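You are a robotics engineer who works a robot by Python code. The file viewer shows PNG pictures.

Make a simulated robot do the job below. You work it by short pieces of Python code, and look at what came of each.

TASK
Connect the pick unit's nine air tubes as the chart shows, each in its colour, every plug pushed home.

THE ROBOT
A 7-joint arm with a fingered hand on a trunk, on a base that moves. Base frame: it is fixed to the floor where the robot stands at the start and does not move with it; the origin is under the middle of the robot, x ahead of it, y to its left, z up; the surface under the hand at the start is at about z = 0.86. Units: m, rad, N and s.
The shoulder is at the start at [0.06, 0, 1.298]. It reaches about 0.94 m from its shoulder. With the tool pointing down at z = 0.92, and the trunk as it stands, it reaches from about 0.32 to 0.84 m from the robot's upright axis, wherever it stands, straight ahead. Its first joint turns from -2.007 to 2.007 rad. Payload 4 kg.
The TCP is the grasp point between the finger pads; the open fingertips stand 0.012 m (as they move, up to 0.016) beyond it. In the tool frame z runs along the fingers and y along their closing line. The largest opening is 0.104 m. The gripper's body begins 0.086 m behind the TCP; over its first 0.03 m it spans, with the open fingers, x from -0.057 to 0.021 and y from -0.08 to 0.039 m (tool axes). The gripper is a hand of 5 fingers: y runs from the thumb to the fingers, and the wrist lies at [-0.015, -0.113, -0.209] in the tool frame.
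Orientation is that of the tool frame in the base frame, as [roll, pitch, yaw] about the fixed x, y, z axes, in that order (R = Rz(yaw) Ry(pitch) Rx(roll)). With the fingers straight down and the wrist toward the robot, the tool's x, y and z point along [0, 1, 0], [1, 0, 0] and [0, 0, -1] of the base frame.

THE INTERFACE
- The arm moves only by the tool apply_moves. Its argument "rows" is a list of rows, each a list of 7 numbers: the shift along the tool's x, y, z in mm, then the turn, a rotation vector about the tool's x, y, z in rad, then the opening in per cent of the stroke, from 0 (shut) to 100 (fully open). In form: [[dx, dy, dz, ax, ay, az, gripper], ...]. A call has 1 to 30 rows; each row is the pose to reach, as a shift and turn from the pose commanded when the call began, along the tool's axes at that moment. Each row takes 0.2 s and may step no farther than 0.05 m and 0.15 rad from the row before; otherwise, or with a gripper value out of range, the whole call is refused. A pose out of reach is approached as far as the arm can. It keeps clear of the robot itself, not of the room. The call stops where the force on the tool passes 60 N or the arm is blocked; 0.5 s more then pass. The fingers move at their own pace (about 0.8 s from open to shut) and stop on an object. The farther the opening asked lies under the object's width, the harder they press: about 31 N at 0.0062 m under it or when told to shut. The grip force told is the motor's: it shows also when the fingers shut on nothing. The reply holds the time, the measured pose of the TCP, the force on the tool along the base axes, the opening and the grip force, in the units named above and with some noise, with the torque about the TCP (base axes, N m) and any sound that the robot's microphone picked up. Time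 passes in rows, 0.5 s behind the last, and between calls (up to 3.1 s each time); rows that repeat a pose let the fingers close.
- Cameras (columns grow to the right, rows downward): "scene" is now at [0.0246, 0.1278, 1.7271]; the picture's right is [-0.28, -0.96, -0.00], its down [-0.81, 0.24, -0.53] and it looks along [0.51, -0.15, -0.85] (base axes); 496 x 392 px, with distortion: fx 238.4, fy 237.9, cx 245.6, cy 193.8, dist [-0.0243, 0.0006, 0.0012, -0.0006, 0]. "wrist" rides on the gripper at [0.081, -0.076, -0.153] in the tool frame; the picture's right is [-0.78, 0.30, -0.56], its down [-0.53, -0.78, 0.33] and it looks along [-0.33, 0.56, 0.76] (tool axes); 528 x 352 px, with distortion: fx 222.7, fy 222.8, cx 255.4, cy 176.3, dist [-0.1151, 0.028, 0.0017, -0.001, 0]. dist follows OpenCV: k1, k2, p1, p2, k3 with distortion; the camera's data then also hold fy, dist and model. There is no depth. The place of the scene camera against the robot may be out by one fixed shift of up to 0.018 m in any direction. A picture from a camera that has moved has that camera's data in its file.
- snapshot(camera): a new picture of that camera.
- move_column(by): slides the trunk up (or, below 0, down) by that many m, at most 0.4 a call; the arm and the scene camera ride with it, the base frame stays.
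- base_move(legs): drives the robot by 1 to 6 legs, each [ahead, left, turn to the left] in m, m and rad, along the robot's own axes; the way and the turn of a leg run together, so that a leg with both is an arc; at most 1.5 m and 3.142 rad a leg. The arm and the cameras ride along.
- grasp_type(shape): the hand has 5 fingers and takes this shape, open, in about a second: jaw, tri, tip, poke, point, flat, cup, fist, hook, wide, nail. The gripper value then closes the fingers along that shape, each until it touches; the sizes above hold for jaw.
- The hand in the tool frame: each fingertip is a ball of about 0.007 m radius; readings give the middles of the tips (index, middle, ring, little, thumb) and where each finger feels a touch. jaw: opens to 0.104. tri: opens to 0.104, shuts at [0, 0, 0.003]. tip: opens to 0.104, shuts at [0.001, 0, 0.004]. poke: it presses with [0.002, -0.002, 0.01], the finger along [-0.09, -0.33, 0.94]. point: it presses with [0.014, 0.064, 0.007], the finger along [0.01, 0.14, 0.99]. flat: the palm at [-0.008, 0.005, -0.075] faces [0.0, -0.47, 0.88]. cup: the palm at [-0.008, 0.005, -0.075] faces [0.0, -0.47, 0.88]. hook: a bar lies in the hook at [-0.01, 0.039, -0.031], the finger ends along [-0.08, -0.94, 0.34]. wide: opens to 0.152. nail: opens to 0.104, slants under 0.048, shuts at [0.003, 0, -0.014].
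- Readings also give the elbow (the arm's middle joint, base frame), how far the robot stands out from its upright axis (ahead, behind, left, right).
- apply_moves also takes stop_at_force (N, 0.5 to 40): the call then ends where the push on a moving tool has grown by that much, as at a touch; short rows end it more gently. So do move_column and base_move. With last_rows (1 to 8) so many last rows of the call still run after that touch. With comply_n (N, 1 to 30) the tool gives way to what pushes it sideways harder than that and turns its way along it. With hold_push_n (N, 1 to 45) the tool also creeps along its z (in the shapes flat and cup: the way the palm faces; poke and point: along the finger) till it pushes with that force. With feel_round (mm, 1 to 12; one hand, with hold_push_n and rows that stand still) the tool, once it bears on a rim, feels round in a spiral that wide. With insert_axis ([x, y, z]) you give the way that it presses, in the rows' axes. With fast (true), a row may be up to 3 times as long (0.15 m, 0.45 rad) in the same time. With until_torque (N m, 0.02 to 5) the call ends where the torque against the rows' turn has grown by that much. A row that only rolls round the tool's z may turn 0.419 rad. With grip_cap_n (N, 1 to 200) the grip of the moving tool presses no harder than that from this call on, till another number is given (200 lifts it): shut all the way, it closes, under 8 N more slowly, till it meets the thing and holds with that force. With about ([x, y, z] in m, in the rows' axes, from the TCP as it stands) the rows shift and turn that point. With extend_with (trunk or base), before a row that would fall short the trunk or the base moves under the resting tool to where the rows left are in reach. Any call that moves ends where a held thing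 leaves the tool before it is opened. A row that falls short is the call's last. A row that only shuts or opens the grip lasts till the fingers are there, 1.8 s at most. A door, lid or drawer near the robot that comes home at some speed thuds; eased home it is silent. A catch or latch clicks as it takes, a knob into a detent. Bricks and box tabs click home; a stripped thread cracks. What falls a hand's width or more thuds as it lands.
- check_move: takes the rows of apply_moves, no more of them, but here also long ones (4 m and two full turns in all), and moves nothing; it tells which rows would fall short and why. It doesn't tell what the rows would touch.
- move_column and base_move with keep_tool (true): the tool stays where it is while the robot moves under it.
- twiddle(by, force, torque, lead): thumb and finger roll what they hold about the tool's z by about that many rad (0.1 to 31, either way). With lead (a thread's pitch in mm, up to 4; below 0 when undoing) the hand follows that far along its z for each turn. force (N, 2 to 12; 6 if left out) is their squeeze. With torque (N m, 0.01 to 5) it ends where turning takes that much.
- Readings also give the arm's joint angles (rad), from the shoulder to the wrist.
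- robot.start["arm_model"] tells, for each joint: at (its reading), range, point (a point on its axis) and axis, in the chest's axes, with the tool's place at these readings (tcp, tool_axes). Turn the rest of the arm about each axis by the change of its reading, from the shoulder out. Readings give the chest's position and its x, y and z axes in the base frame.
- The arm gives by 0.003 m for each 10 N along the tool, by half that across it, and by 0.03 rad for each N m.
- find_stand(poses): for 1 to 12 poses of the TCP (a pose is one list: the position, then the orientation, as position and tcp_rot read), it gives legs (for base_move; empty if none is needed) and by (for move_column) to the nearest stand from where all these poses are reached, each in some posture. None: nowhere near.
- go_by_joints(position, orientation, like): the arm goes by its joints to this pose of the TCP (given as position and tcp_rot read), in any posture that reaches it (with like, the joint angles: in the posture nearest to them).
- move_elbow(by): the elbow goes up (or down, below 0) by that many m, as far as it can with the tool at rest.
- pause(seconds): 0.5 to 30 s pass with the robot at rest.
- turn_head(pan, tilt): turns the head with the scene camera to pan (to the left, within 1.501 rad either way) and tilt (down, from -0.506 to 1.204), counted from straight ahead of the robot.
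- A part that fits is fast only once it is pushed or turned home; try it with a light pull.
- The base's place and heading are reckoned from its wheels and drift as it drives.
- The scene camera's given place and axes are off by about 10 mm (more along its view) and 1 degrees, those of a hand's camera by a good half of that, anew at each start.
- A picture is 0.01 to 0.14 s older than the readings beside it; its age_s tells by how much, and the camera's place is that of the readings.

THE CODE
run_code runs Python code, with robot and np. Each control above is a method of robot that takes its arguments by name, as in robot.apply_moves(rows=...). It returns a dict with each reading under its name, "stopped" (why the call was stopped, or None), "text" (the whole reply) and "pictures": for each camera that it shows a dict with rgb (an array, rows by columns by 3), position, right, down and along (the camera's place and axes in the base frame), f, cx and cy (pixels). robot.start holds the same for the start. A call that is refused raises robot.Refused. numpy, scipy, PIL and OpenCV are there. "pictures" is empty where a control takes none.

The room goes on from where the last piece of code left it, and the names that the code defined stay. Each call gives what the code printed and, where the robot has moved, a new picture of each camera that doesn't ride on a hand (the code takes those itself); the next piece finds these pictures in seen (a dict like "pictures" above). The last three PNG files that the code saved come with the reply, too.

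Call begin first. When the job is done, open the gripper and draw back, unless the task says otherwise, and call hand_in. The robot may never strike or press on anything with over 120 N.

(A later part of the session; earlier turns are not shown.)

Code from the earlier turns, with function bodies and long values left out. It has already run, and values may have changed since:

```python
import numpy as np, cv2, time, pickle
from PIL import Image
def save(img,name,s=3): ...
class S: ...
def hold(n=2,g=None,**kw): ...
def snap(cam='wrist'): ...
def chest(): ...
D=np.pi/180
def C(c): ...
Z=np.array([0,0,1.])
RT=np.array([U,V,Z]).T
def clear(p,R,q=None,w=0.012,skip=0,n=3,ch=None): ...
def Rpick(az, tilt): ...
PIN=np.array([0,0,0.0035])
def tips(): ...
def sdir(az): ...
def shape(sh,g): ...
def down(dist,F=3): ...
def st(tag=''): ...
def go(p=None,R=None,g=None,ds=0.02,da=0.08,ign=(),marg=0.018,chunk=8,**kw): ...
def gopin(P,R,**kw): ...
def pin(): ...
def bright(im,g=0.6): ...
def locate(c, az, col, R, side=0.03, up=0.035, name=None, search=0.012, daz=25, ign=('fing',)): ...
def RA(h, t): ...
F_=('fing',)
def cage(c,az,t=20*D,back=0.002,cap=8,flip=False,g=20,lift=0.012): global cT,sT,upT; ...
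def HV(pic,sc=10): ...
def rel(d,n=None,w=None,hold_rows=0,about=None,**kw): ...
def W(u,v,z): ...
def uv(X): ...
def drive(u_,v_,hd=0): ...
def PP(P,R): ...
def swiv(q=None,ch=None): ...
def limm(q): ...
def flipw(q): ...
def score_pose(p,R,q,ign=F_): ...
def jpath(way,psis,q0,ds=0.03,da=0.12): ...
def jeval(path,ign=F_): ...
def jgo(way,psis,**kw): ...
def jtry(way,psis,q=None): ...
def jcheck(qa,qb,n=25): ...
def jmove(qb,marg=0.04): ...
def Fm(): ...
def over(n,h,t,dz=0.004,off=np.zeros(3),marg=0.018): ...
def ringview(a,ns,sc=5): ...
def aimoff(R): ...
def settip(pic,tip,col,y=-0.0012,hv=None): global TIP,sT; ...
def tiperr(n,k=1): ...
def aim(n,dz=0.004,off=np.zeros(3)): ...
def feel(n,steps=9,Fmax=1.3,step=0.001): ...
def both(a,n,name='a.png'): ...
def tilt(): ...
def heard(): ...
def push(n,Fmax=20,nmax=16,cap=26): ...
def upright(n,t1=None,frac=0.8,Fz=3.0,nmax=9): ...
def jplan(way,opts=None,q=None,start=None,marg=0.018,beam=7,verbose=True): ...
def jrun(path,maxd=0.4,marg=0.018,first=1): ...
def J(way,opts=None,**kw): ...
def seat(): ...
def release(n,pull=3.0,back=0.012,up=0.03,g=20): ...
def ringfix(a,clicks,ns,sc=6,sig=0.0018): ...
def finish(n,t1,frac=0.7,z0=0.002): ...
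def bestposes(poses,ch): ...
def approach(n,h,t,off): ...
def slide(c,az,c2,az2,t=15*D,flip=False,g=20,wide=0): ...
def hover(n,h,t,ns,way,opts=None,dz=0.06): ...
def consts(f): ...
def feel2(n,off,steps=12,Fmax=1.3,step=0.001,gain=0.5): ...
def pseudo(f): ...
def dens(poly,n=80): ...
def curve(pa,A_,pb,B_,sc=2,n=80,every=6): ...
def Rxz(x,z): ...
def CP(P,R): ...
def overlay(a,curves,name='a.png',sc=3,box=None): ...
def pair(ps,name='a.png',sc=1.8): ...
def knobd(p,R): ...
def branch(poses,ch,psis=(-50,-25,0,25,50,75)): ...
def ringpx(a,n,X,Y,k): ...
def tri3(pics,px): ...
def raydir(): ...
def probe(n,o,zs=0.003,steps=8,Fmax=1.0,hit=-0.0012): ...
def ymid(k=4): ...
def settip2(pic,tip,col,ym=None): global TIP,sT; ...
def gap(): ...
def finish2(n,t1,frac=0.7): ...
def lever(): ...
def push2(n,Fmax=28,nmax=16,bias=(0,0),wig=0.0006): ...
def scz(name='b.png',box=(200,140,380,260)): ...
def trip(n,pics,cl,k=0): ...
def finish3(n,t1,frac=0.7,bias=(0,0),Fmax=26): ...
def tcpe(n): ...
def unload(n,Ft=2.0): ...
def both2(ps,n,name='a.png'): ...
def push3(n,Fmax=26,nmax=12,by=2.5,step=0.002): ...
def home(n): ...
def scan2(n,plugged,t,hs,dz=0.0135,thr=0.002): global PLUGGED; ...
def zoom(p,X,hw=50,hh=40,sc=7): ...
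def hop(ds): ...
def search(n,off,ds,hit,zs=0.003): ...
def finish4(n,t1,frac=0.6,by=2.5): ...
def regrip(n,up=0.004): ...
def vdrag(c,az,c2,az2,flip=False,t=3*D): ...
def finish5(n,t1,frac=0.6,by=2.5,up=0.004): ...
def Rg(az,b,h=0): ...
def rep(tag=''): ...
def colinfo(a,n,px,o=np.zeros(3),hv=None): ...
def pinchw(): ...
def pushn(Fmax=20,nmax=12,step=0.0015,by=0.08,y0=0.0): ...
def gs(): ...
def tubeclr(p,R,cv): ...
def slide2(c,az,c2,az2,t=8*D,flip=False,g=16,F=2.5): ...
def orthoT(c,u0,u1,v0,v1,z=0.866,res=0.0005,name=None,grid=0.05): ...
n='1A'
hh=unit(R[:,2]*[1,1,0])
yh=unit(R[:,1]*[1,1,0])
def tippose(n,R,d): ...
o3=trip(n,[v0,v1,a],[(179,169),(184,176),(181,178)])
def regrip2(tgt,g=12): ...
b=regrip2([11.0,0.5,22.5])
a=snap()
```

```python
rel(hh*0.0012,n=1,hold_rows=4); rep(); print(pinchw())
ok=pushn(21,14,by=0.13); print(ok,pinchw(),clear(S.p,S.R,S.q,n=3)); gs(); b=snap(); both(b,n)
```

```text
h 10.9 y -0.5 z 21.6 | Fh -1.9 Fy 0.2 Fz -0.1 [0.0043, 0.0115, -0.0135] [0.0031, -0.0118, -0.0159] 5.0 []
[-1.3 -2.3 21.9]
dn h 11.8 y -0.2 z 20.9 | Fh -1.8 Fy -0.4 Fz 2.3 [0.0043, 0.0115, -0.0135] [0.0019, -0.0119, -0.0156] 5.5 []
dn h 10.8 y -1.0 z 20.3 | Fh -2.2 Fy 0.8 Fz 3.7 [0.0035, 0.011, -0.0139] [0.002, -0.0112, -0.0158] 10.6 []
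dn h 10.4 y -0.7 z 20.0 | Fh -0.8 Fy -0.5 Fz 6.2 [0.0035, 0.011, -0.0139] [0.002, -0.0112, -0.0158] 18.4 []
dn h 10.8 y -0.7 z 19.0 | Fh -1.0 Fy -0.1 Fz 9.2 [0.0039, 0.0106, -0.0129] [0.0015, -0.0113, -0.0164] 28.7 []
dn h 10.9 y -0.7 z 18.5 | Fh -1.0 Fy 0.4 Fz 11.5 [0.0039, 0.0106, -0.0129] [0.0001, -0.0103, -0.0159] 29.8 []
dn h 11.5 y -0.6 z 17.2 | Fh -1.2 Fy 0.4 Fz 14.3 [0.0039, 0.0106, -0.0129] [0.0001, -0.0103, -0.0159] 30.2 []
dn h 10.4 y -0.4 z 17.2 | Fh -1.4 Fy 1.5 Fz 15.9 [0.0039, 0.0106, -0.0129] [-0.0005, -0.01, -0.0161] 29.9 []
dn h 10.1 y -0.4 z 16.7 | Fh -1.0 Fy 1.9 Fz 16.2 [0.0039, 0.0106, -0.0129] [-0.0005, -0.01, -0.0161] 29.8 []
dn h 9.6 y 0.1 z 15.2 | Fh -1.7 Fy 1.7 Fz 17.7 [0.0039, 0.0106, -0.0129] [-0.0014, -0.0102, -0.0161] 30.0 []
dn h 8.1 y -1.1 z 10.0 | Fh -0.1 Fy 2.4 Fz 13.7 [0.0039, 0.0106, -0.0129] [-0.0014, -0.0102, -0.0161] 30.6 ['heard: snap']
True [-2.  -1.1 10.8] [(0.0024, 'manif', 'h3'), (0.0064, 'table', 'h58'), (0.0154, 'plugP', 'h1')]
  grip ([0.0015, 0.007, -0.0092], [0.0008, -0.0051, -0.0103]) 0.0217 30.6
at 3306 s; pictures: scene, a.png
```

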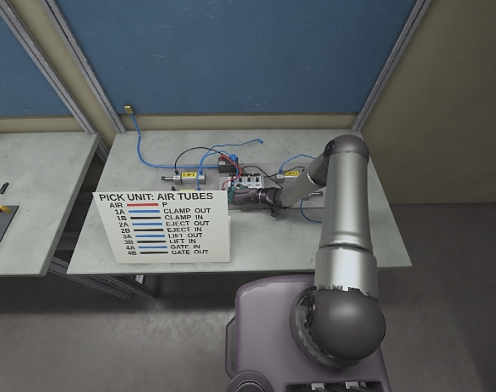

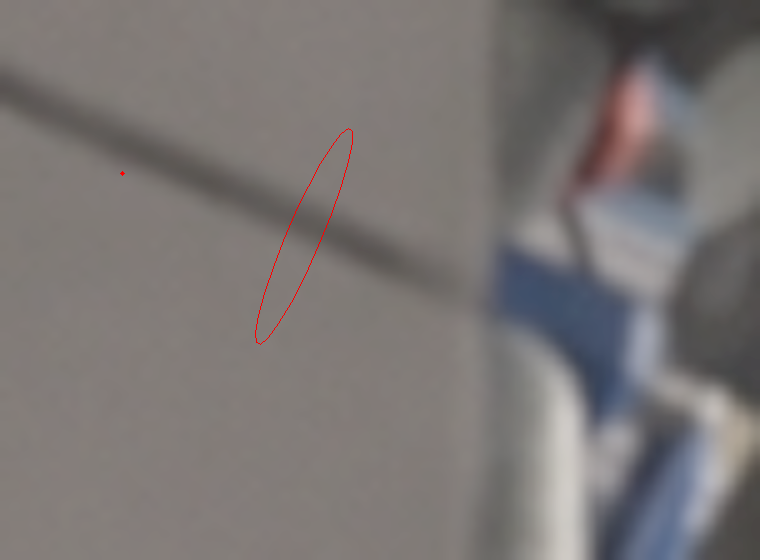

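```python
colinfo(b,n,(715,405),o3)
print(release(n,back=0.03,up=0.02,g=15)); print(clear(S.p,S.R,S.q,n=3))
go(S.p-hh*0.025-yh*0.03+Z*0.02,S.R,ign=F_,marg=0.012,ds=0.008); hold(2); b=snap(); print(Fm())
go(S.p-hh*0.005-yh*0.02+Z*0.07,S.R,ign=F_,marg=0.012); print(Fm())
J([PP(W(0.60,0.0,1.13),RA(25*D,45*D))],[(0,10,20)]); hold(3)
a=snap(); pair([b,a]); scz(box=(160,120,360,240))
```

```text
height 35.2  lateral(left of ray) -0.1 ray az 58
pull [ 0.86  0.79 -4.09] steps 4 tip [ -1.9  -4.7 -11.6]
released uv [0.6175 0.0882 0.9483] F [1.1, -0.3, 0.7] w 0.0171 gf 0.0 touch None stop None
True
[(0.0249, 'plug1A', 'h0'), (0.0284, 'manif', 'h14'), (0.0321, 'table', 'h58')]
[-0.11 -0.02 -0.37]
[ 0.6 -0.4  0.2]
plan psi [15.  0.] clr (0.0861, 'chart', 'h6', 2) lim 0.79 q1 [ 0.13  0.75  0.    1.86 -1.77 -0.98 -0.39]
at 3323 s; pictures: scene, a.png, b.png
```

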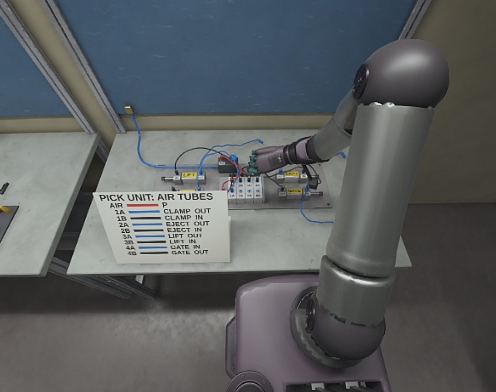

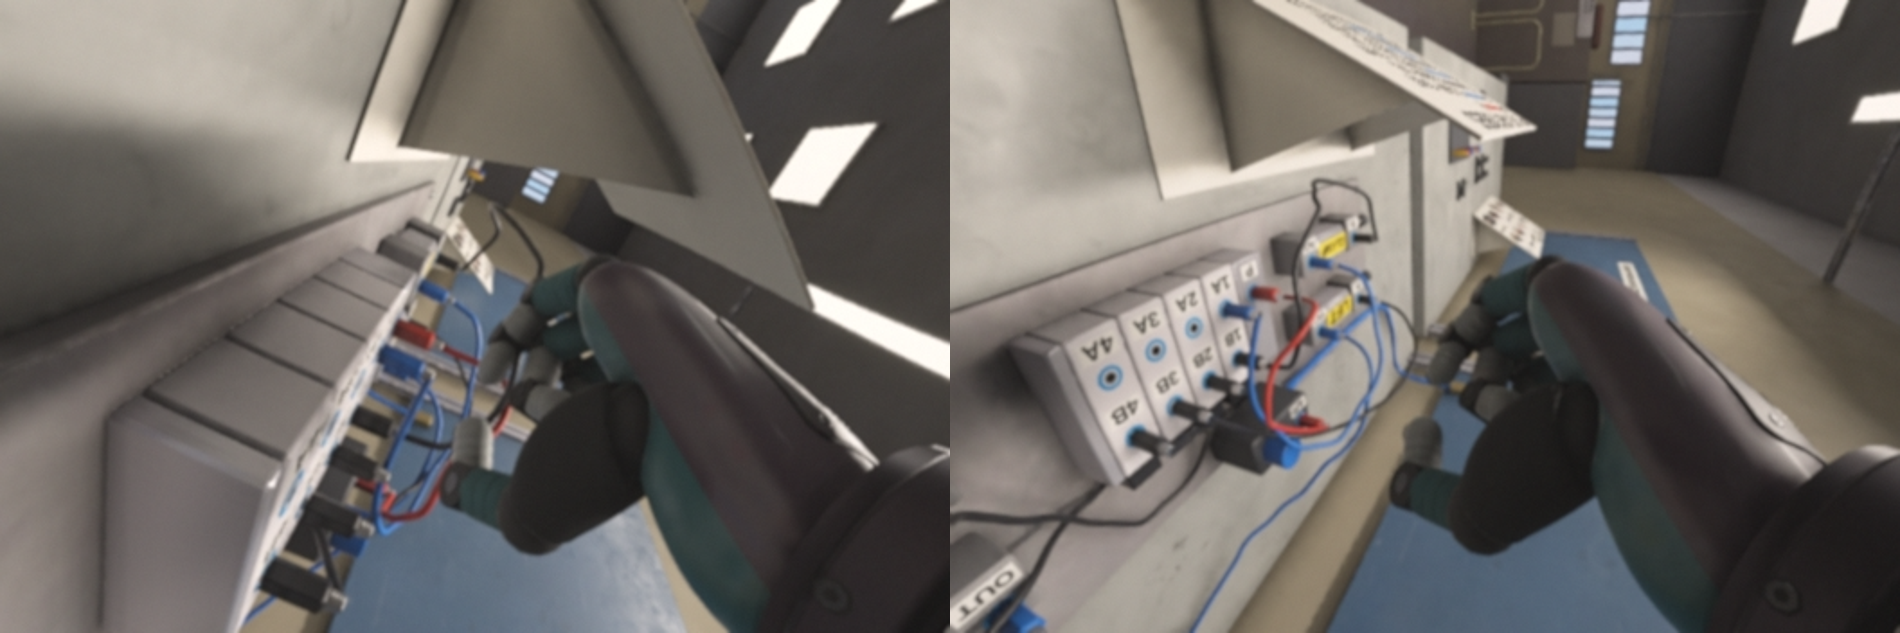

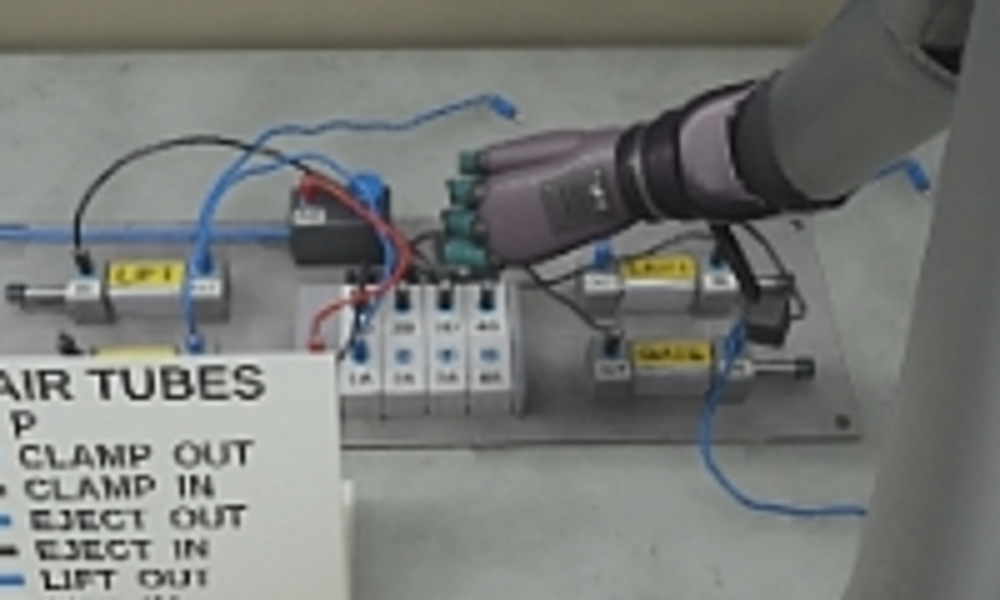

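```python
J([PP(W(0.58,-0.26,1.13),Rpick(110*D,0))])
drive(0.23,-0.17); print(uv(S.p),chest()[0])
J([PP(W(0.80,-0.44,0.99),Rpick(45*D,10*D))],[(-10,0,10)]); hold(3)
a1=snap(); save(a1['rgb'],'a.png',2)
orthoT(C(a1),0.74,0.98,-0.56,-0.26,res=0.0003,name='b.png',grid=0.02); print(S.q)
```

```text
plan psi [ -0. -25.] clr (0.1045, 'chart', 'h6', 0) lim 0.68 q1 [ 0.03  0.76 -0.66  1.86 -1.58 -0.87  1.09]
base (array([ 0.2272, -0.1717]), np.float64(-0.004053308045682047)) None
[ 0.7434 -0.3363  1.1149] [ 0.2608 -0.1271  1.3257]
plan psi [-24. -10.] clr (0.131, 'self', '', 8) lim 0.8 q1 [ 0.36  1.08 -0.19  1.63 -0.3  -0.23  0.76]
[ 0.36   1.077 -0.19   1.632 -0.33  -0.234  0.787]
at 3337 s; pictures: scene, a.png, b.png
```

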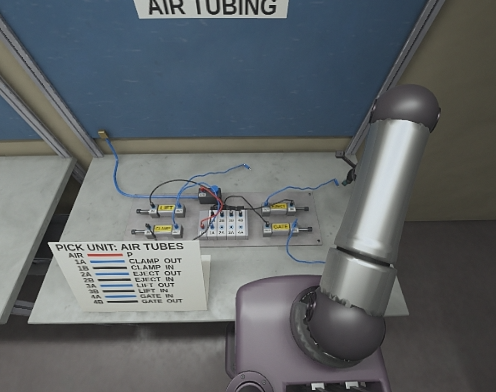

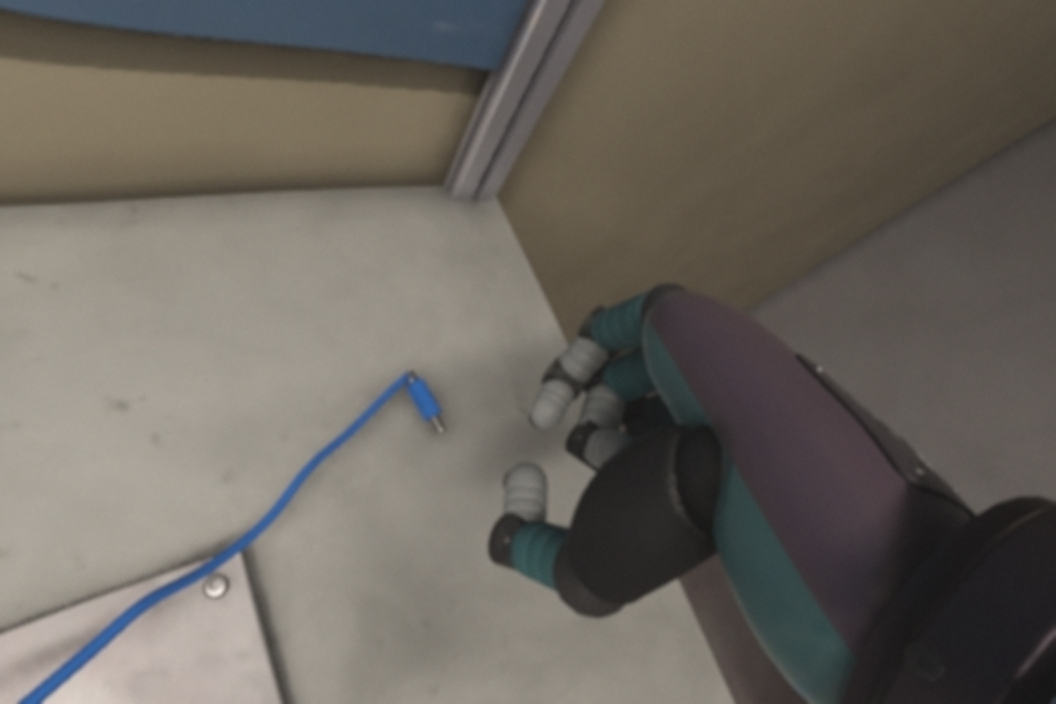

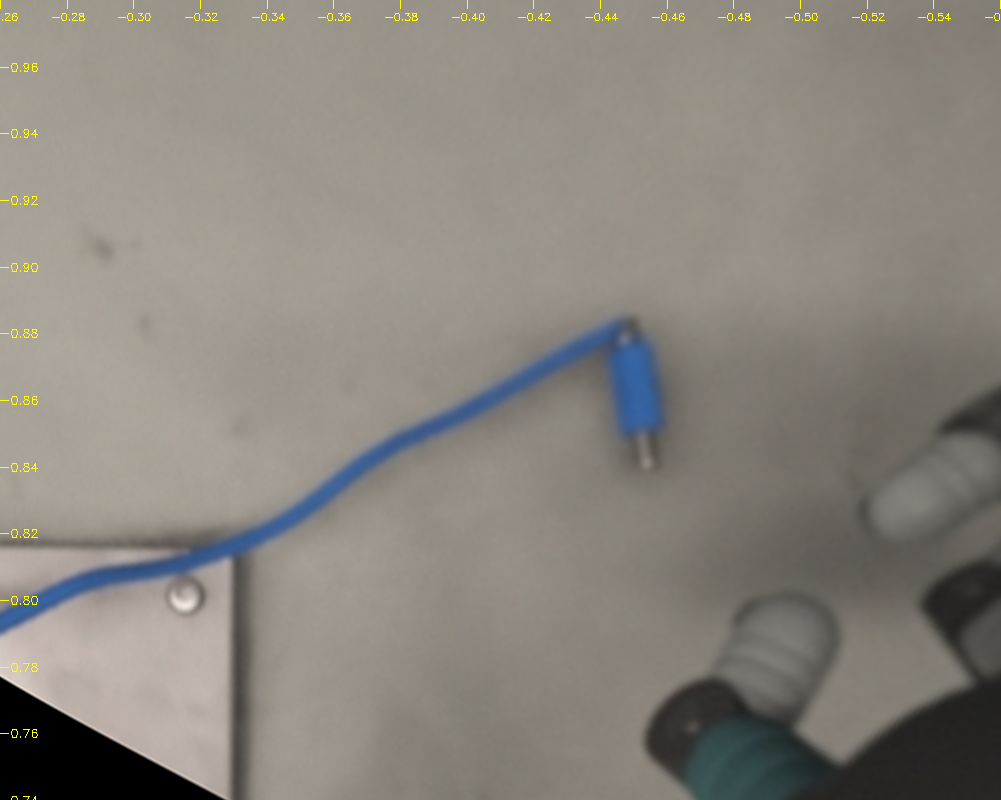

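```python
shape('tip',16)
def tp(c,az,t): R=Rpick(az*D,t*D); return (c-R@PIN,R)
col=np.array([0.880,-0.448])
sl=[]
for a_,t_ in ((188,8),(230,4),(270,-4),(305,-18),(330,-30),(352,-42)):
    cc=col+0.0205*np.array([np.cos(a_*D),np.sin(a_*D)]); sl.append((cc,a_-180,t_))
ps=[tp(W(cc[0],cc[1],0.8695),h_,t_) for cc,h_,t_ in sl]
branch(ps,chest(),psis=(-40,-20,0,20))
for p,R in ps: print(clear(p,R,n=3,w=0.01))
branch([PP(W(0.90,-0.452,0.866),Rpick(a_*D,14*D)) for a_ in (335,350)],chest(),psis=(-20,0,20,40))
```

```text
-40:-0.24/1.07(3.1,-0.3,-1.6) -20:0.54/0.91(2.3,-0.4,-1.0) 0:1.02/0.70(1.8,-0.5,-0.8) 20:1.07/0.67(1.5,-0.7,-0.8)
  -40:1.09/0.80(-1.1,-0.3,1.9) -20:1.12/0.52(-0.8,-0.1,1.3) 0:1.12/0.42(0.8,-0.1,-0.6) 20:1.12/0.80(1.1,-0.3,-1.2)
  -40:0.96/0.95(-1.2,-0.6,1.4) -20:0.96/0.96(-1.5,-0.4,1.3) 0:0.96/0.96(-1.8,-0.3,1.3) 20:0.27/0.96(-2.6,-0.1,1.8)
  -40:0.87/0.63(-1.3,-0.8,0.8) -20:0.87/0.59(-1.5,-0.7,0.7) 0:0.87/0.63(-1.9,-0.5,0.8) 20:0.50/0.81(-2.4,-0.4,1.0)
  -40:0.80/0.17(-1.2,-1.0,0.3) -20:0.80/0.13(-1.5,-0.9,0.3) 0:0.80/0.16(-1.9,-0.7,0.3) 20:0.57/0.27(-2.3,-0.6,0.4)
  -40:0.60/-0.12(-1.3,-1.2,-0.0) -20:0.60/-0.11(-1.6,-1.1,-0.0) 0:0.60/-0.14(-2.0,-1.0,-0.0) 20:0.54/-0.07(-2.3,-0.9,0.1)
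[(0.002, 'table', 'h11'), (0.0851, 'plate', 'h16'), (0.0976, 'wall', 'h58')]
[(0.002, 'table', 'h11'), (0.1064, 'plate', 'h16'), (0.117, 'wall', 'h6')]
[(0.002, 'table', 'h11'), (0.098, 'wall', 'h6'), (0.1292, 'plate', 'h18')]
[(0.002, 'table', 'h11'), (0.0967, 'wall', 'h41'), (0.1196, 'plate', 'h9')]
[(0.0019, 'table', 'h11'), (0.0942, 'plate', 'h9'), (0.1034, 'wall', 'h35')]
[(0.0019, 'table', 'h11'), (0.0815, 'plate', 'h8'), (0.1186, 'wall', 'h35')]
  -20:0.17/0.44(2.7,-1.0,-0.9) 0:0.44/0.44(2.3,-1.0,-0.8) 20:0.44/0.44(1.9,-1.1,-0.8) 40:0.44/0.44(1.6,-1.2,-0.7)
  -20:0.31/0.70(2.6,-0.7,-0.9) 0:0.70/0.67(2.1,-0.8,-0.8) 20:0.70/0.61(1.8,-0.9,-0.8) 40:0.70/0.61(1.4,-1.0,-0.7)
at 3340 s; pictures: scene
```

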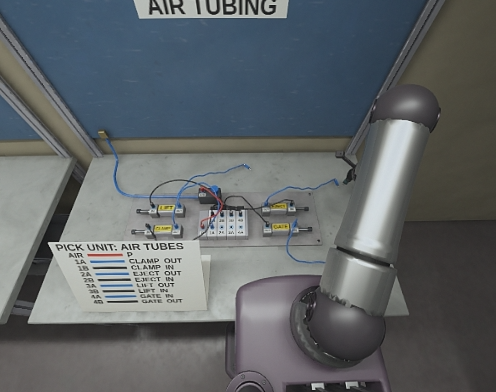

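```python
c=W(0.8615,-0.4513,0.866); R=Rpick(8*D,8*D)
gopin(c+Z*0.035,R,ign=F_); gopin(c+Z*0.017,R,ign=F_); down(0.018,2.5); hold(6,0,grip_cap_n=4); st('slide')
assert S.r['gripper_width']>0.003
z=pin()[2]+0.0003
for cc,h_,t_ in sl[1:]:
    gopin(W(cc[0],cc[1],z),Rpick(h_*D,t_*D),ign=F_,ds=0.007,da=0.06,chunk=30); st()
hold(4,16); rel(Z*0.02,n=3); rel(Z*0.04,n=3); hold(2)
gopin(W(0.86,-0.45,0.98),Rpick(110*D,-10*D),ign=F_); hold(3)
a1=snap(); save(a1['rgb'],'a.png',2)
orthoT(C(a1),0.78,0.98,-0.54,-0.30,res=0.0003,name='b.png',grid=0.02); print(S.q)
```

```text
down: z 0.8715 stopped None
slide uv [ 0.8642 -0.4505  0.8719] F [-0.55, 0.11, 0.87] w 0.0094 gf 3.7 touch [[0.0015, 0.0062, 0.0058], None, None, None, [0.0003, -0.0071, 0.0066]] stop None
 uv [ 0.8653 -0.4655  0.8728] F [-0.9, 0.6, 2.3] w 0.0102 gf 3.7 touch [[0.0001, 0.0067, 0.006], None, None, None, [-0.0002, -0.0052, 0.0068]] stop None
 uv [ 0.8805 -0.4681  0.8735] F [-0.6, 0.3, 2.6] w 0.0103 gf 4.2 touch [[0.0012, 0.0057, 0.0063], None, None, None, [0.0003, -0.0073, 0.0053]] stop None
 uv [ 0.8899 -0.4656  0.8728] F [-1.9, 0.5, 6.5] w 0.0095 gf 4.4 touch [[0.0021, 0.0069, 0.0065], None, None, None, [0.0019, -0.0079, 0.0067]] stop None
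 uv [ 0.8963 -0.4588  0.872 ] F [-0.9, -2.3, 7.8] w 0.0096 gf 4.1 touch [[0.0012, 0.0069, 0.0054], None, None, None, [0.0007, -0.0068, 0.0061]] stop None
 uv [ 0.8982 -0.4507  0.8715] F [-0.1, -2.2, 7.8] w 0.0106 gf 4.0 touch [[0.0023, 0.0081, 0.0058], None, None, None, [0.0013, -0.0067, 0.0062]] stop None
[ 0.883  1.257  0.548  1.279  0.021  0.222 -1.255]
at 3374 s; pictures: scene, a.png, b.png
```

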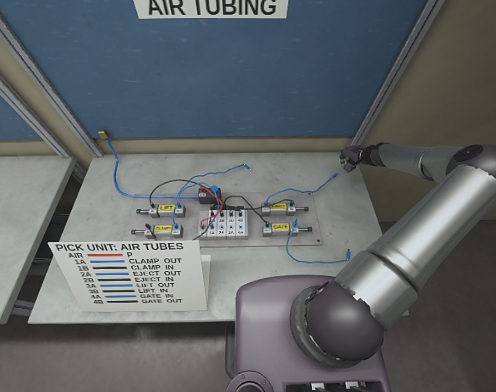

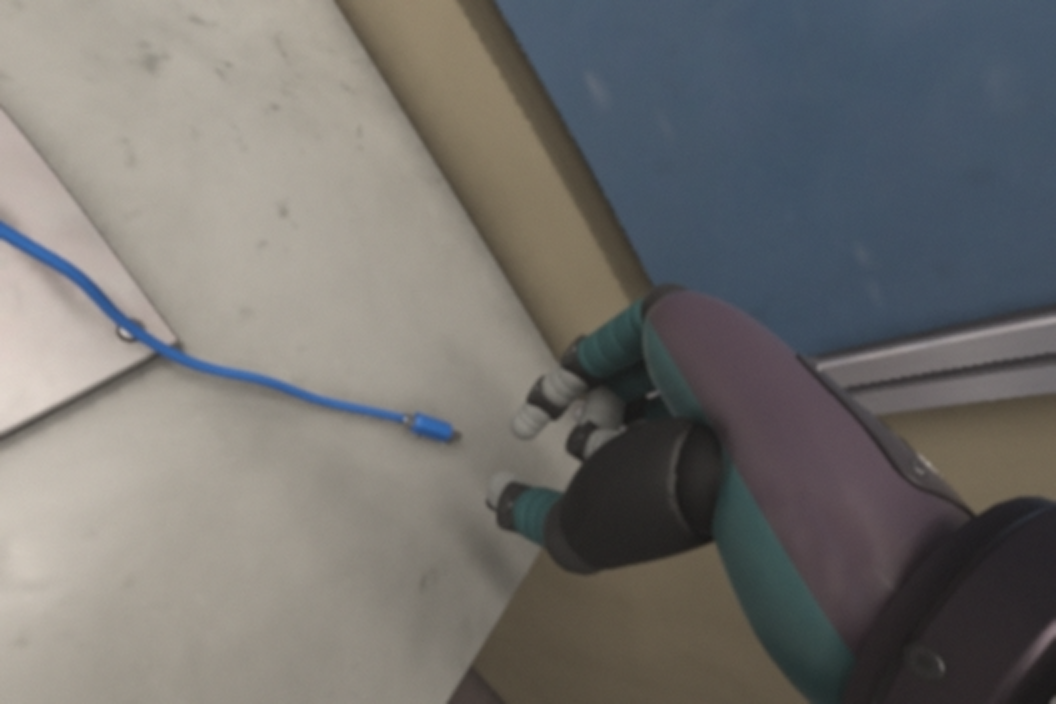

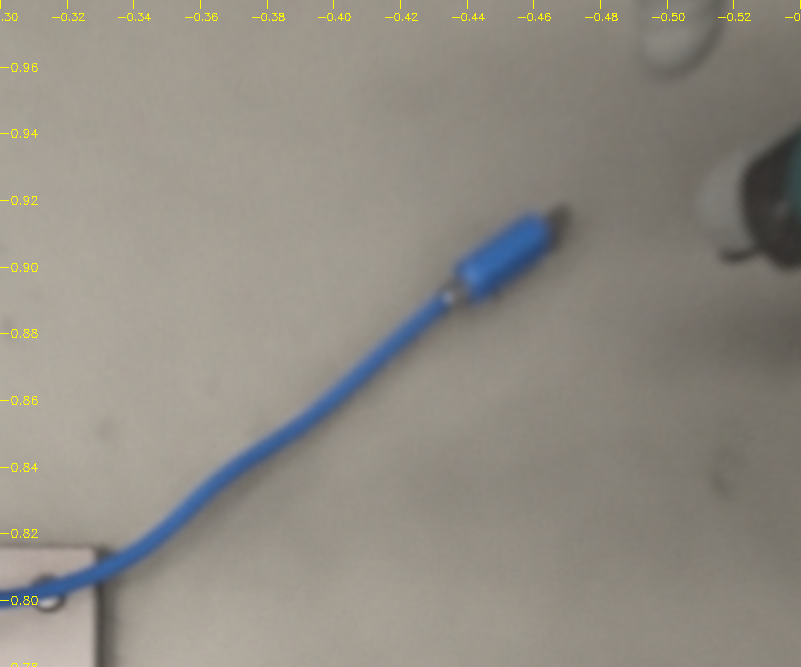

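```python
shape('tip',50); fi=np.array(S.r['fingertips'][0]); print(fi,S.r['fingertips'])
def fingpose(u_,v_,z,R): return (W(u_,v_,z)-R@fi,R)
def arc(Cc,r,phis,R,z=None):
    P=[np.array(Cc)+r*np.array([np.cos(f*D),np.sin(f*D)]) for f in phis]
    for zz in (0.905,0.885): go(*fingpose(P[0][0],P[0][1],zz,R),ign=F_)
    down(0.022,2.5); z=(S.p+S.R@fi)[2]+0.0005; print('finger z',z)
    for q_ in P[1:]: go(*fingpose(q_[0],q_[1],z,R),ign=F_,ds=0.005)
    st(); return P
R=Rpick(95*D,0)
P=arc((0.891,-0.435),0.037,(280,300,315,330,345,358),R)
rel(RT@np.array([0,-0.004,0]),n=1); rel(Z*0.03,n=3); shape('nail',20)
gopin(W(0.86,-0.45,0.97),Rpick(60*D,5*D),ign=F_); hold(3)
a1=snap(); orthoT(C(a1),0.78,0.98,-0.54,-0.30,res=0.0003,name='b.png',grid=0.02); print(S.q)
```

```text
[-0.0003  0.032   0.0042] [[-0.0003, 0.032, 0.0042], [-0.008, -0.004, -0.0473], [-0.0252, -0.0068, -0.0548], [-0.0375, -0.0079, -0.0624], [-0.0003, -0.0338, 0.0025]]
down: z 0.8718 stopped [[0.0029, 0.0358, 0.012], None, None, None, None]
finger z 0.8682149917725682
 uv [ 0.8977 -0.4376  0.8716] F [-0.2, -0.4, 0.8] w 0.0524 gf 0.1 touch [[0.0023, 0.0363, 0.0104], None, None, None, None] stop None
[ 0.585  1.199  0.15   1.358  0.501 -0.072 -0.545]
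at 3395 s; pictures: scene, b.png
```

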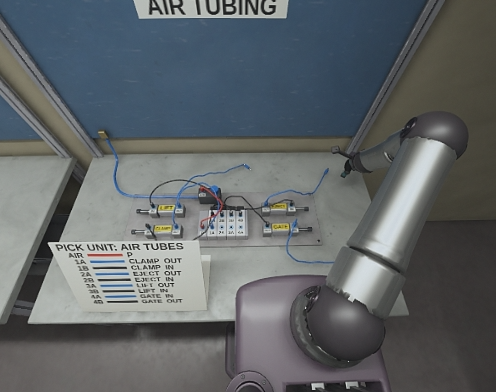

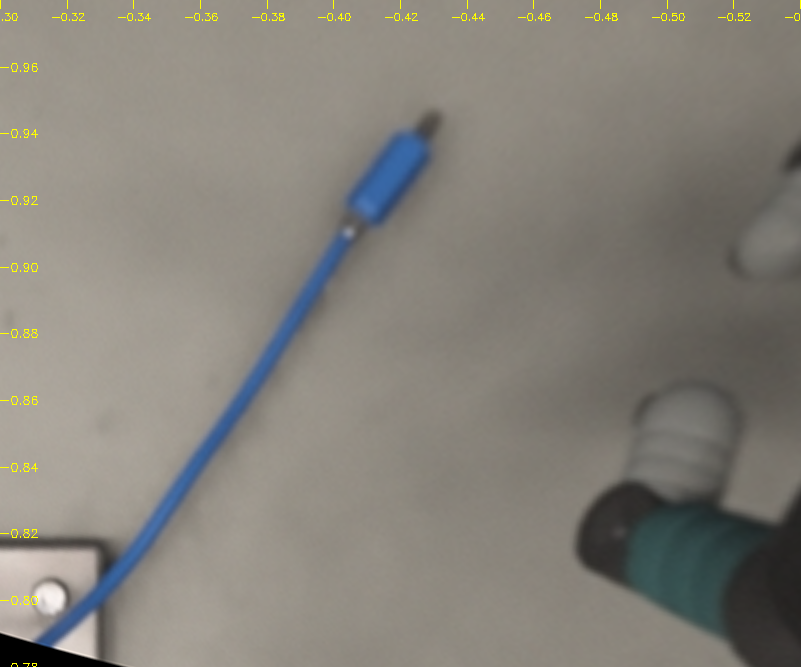

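```python
shape('tip',18)
c=W(0.9255,-0.4175,0.866); R=Rpick(143*D,-22*D)
gopin(c+Z*0.05,R,ign=F_); hold(2); b=snap()
orthoT(C(b),0.86,0.98,-0.48,-0.36,res=0.0002,name='c.png',grid=0.01)
gopin(c+Z*0.017,R,ign=F_); down(0.018,2.5); hold(2); b2=snap(); hold(6,0,grip_cap_n=4); st('slide'); b3=snap()
both2([b2,b3],'2A')
```

```text
down: z 0.873 stopped [[0.0027, 0.0178, 0.0122], None, None, None, None]
slide uv [ 0.9267 -0.417   0.8735] F [-0.07, -0.04, 1.27] w 0.0079 gf 3.6 touch [[0.0017, 0.005, 0.0064], None, None, None, [0.0014, -0.0079, 0.0054]] stop None
at 3411 s; pictures: scene, c.png, a.png
```

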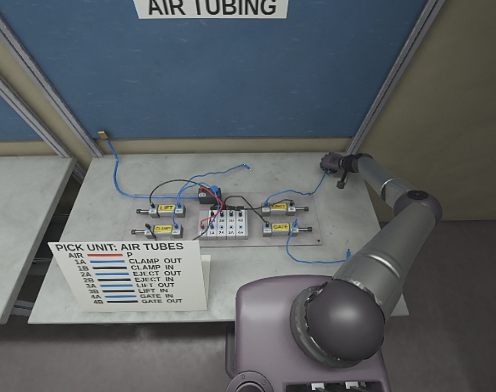

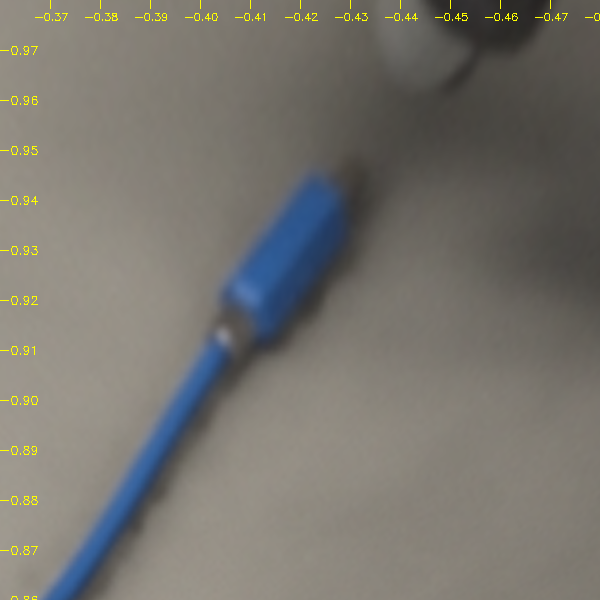

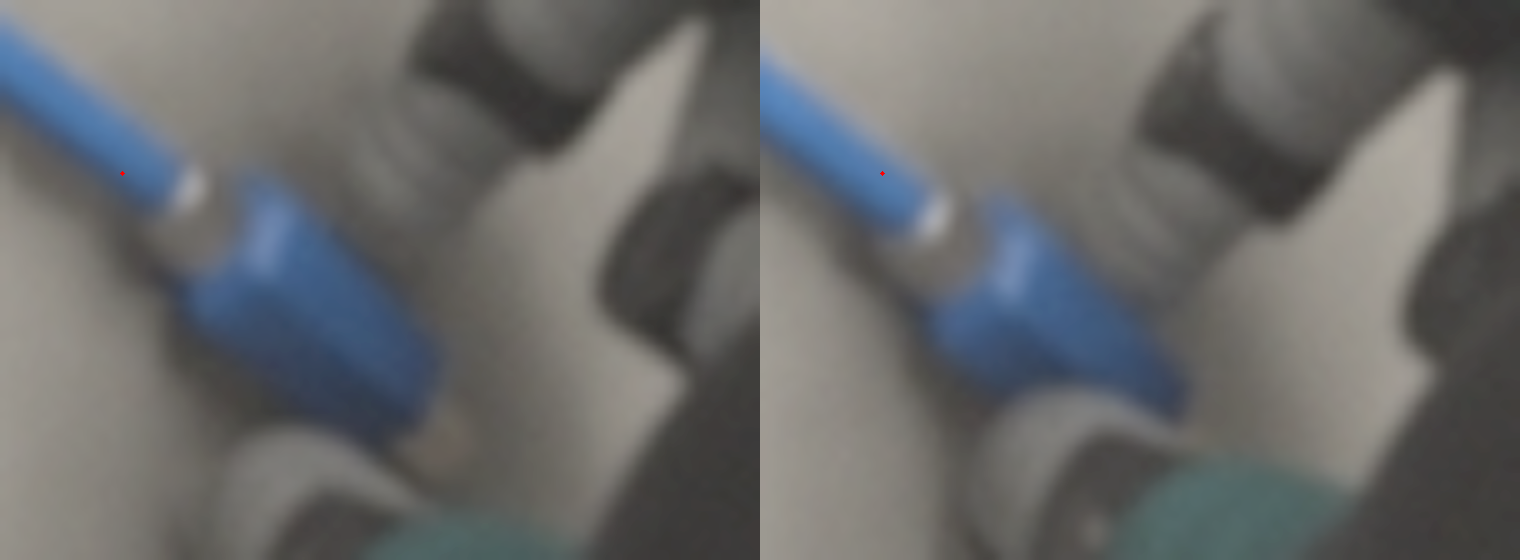

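```python
z=pin()[2]+0.0008
gopin(W(0.892,-0.392,z),Rpick(172*D,-34*D),ign=F_,ds=0.006,da=0.05,chunk=30); st(); b=snap()
hold(4,18); hold(4); b2=snap()
rel(Z*0.02,n=3); rel(Z*0.04,n=3); shape('nail',20)
gopin(W(0.85,-0.43,0.97),Rpick(80*D,0*D),ign=F_); hold(3)
a1=snap(); both2([b,b2],'2A'); orthoT(C(a1),0.76,0.96,-0.50,-0.26,res=0.0003,name='b.png',grid=0.02); print(S.q)
```

```text
uv [ 0.8895 -0.3928  0.8749] F [-0.1, 0.0, 1.1] w 0.0072 gf 4.3 touch [[0.0026, 0.0049, 0.006], None, None, None, [0.0021, -0.0074, 0.0045]] stop None
[ 0.731  1.223  0.346  1.379  0.33  -0.021 -0.867]
at 3430 s; pictures: scene, a.png, b.png
```

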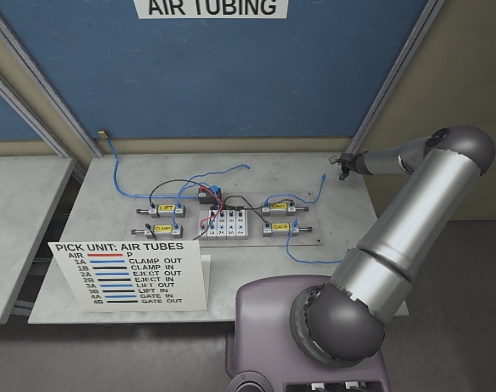

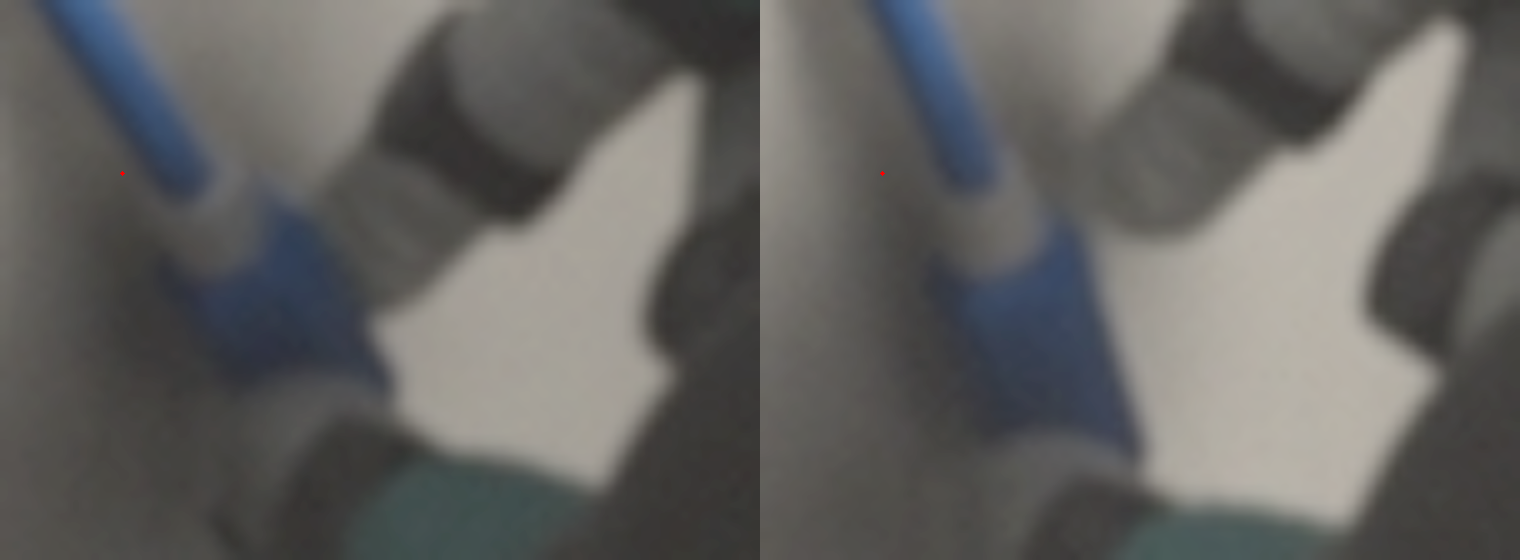

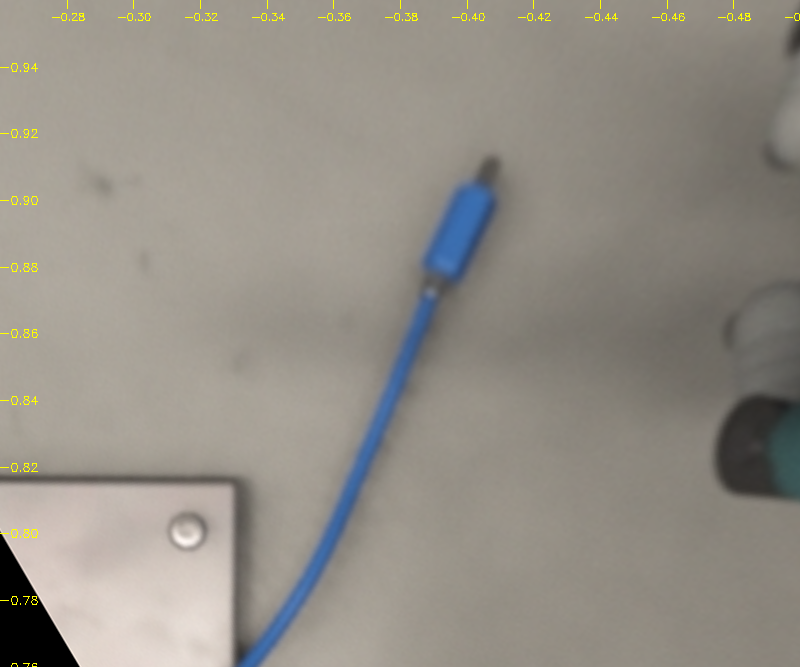

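```python
c=W(0.890,-0.398,0.866); az=336*D; R=Rpick(az,14*D)
J([PP(W(0.86,-0.41,0.96),Rpick(20*D,14*D)),PP(c+Z*0.07-sdir(az)*0.02,R)],[(10,20),(10,20)])
c1,az1=locate(c,az,'blue',R,side=0.022,up=0.04,name='b.png'); print(S.q, swiv()/D, clear(*PP(c1,Rpick(az1,14*D)),n=3,w=0.021))
```

```text
plan psi [20. 20. 20.] clr (0.064, 'wall', 'h58', 13) lim 0.93 q1 [ 0.31  1.44  0.33  0.99  1.88 -1.08 -0.5 ]
plug uv [ 0.8897 -0.396   0.866 ] az 334.8 q 0.77
[ 0.302  1.52   0.332  0.935  1.861 -1.066 -0.48 ] 20.618675803545127 [(-0.0017, 'table', 'h11'), (0.0378, 'plate', 'h37'), (0.0408, 'wall', 'h58')]
at 3438 s; pictures: scene, b.png
```

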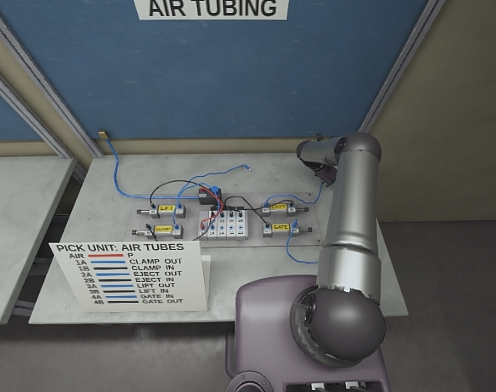

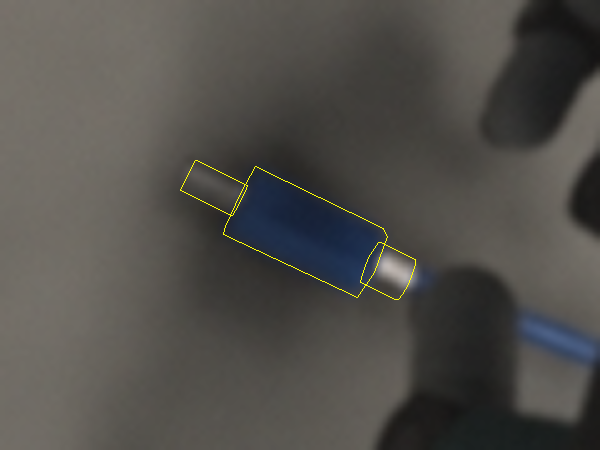

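```python
cage(c1,az1,t=14*D,back=0.0035); seat(); tips()
hold(1,0,grip_cap_n=22); gopin(pin()+Z*0.04+RT@np.array([-0.005,0.003,0]),S.R,ign=F_,ds=0.012); hold(8); gs(); print(S.q,swiv()/D)
a=snap(); save(a['rgb'],'a.png',2); Image.fromarray(bright(HV(a).im,0.5)).save('b.png')
```

```text
down: z 0.854 stopped None
  pin z 0.8673014810451797 [[-0.0005, 0.0158, -0.0066], None, None, None, [-0.0018, -0.021, -0.0078]]
shut uv [ 0.8903 -0.395   0.8522] F [-0.25, -0.13, 3.17] w 0.0092 gf 5.3 touch [[0.0026, 0.0069, -0.0119], None, None, None, [0.0021, -0.0076, -0.0128]] stop None
up uv [ 0.8893 -0.3938  0.8624] F [0.28, 0.14, -0.37] w 0.0089 gf 3.3 touch [[0.003, 0.0062, -0.0129], None, None, None, [0.002, -0.0076, -0.0129]] stop None
seated uv [ 0.8893 -0.3938  0.8624] F [0.0, -0.1, -0.09] w 0.007 gf 6.8 touch [[0.0033, 0.0045, -0.012], None, None, None, [0.0019, -0.008, -0.0114]] stop None
  tips [0.0029, 0.009, -0.0134] [0.0023, -0.0132, -0.0151]
  grip ([0.0034, 0.005, -0.0095], [0.0042, -0.0064, -0.0099]) 0.0215 9.7
[ 0.302  1.532  0.365  0.864  1.871 -1.114 -0.527] 22.45087870181786
at 3456 s; pictures: scene, a.png, b.png
```

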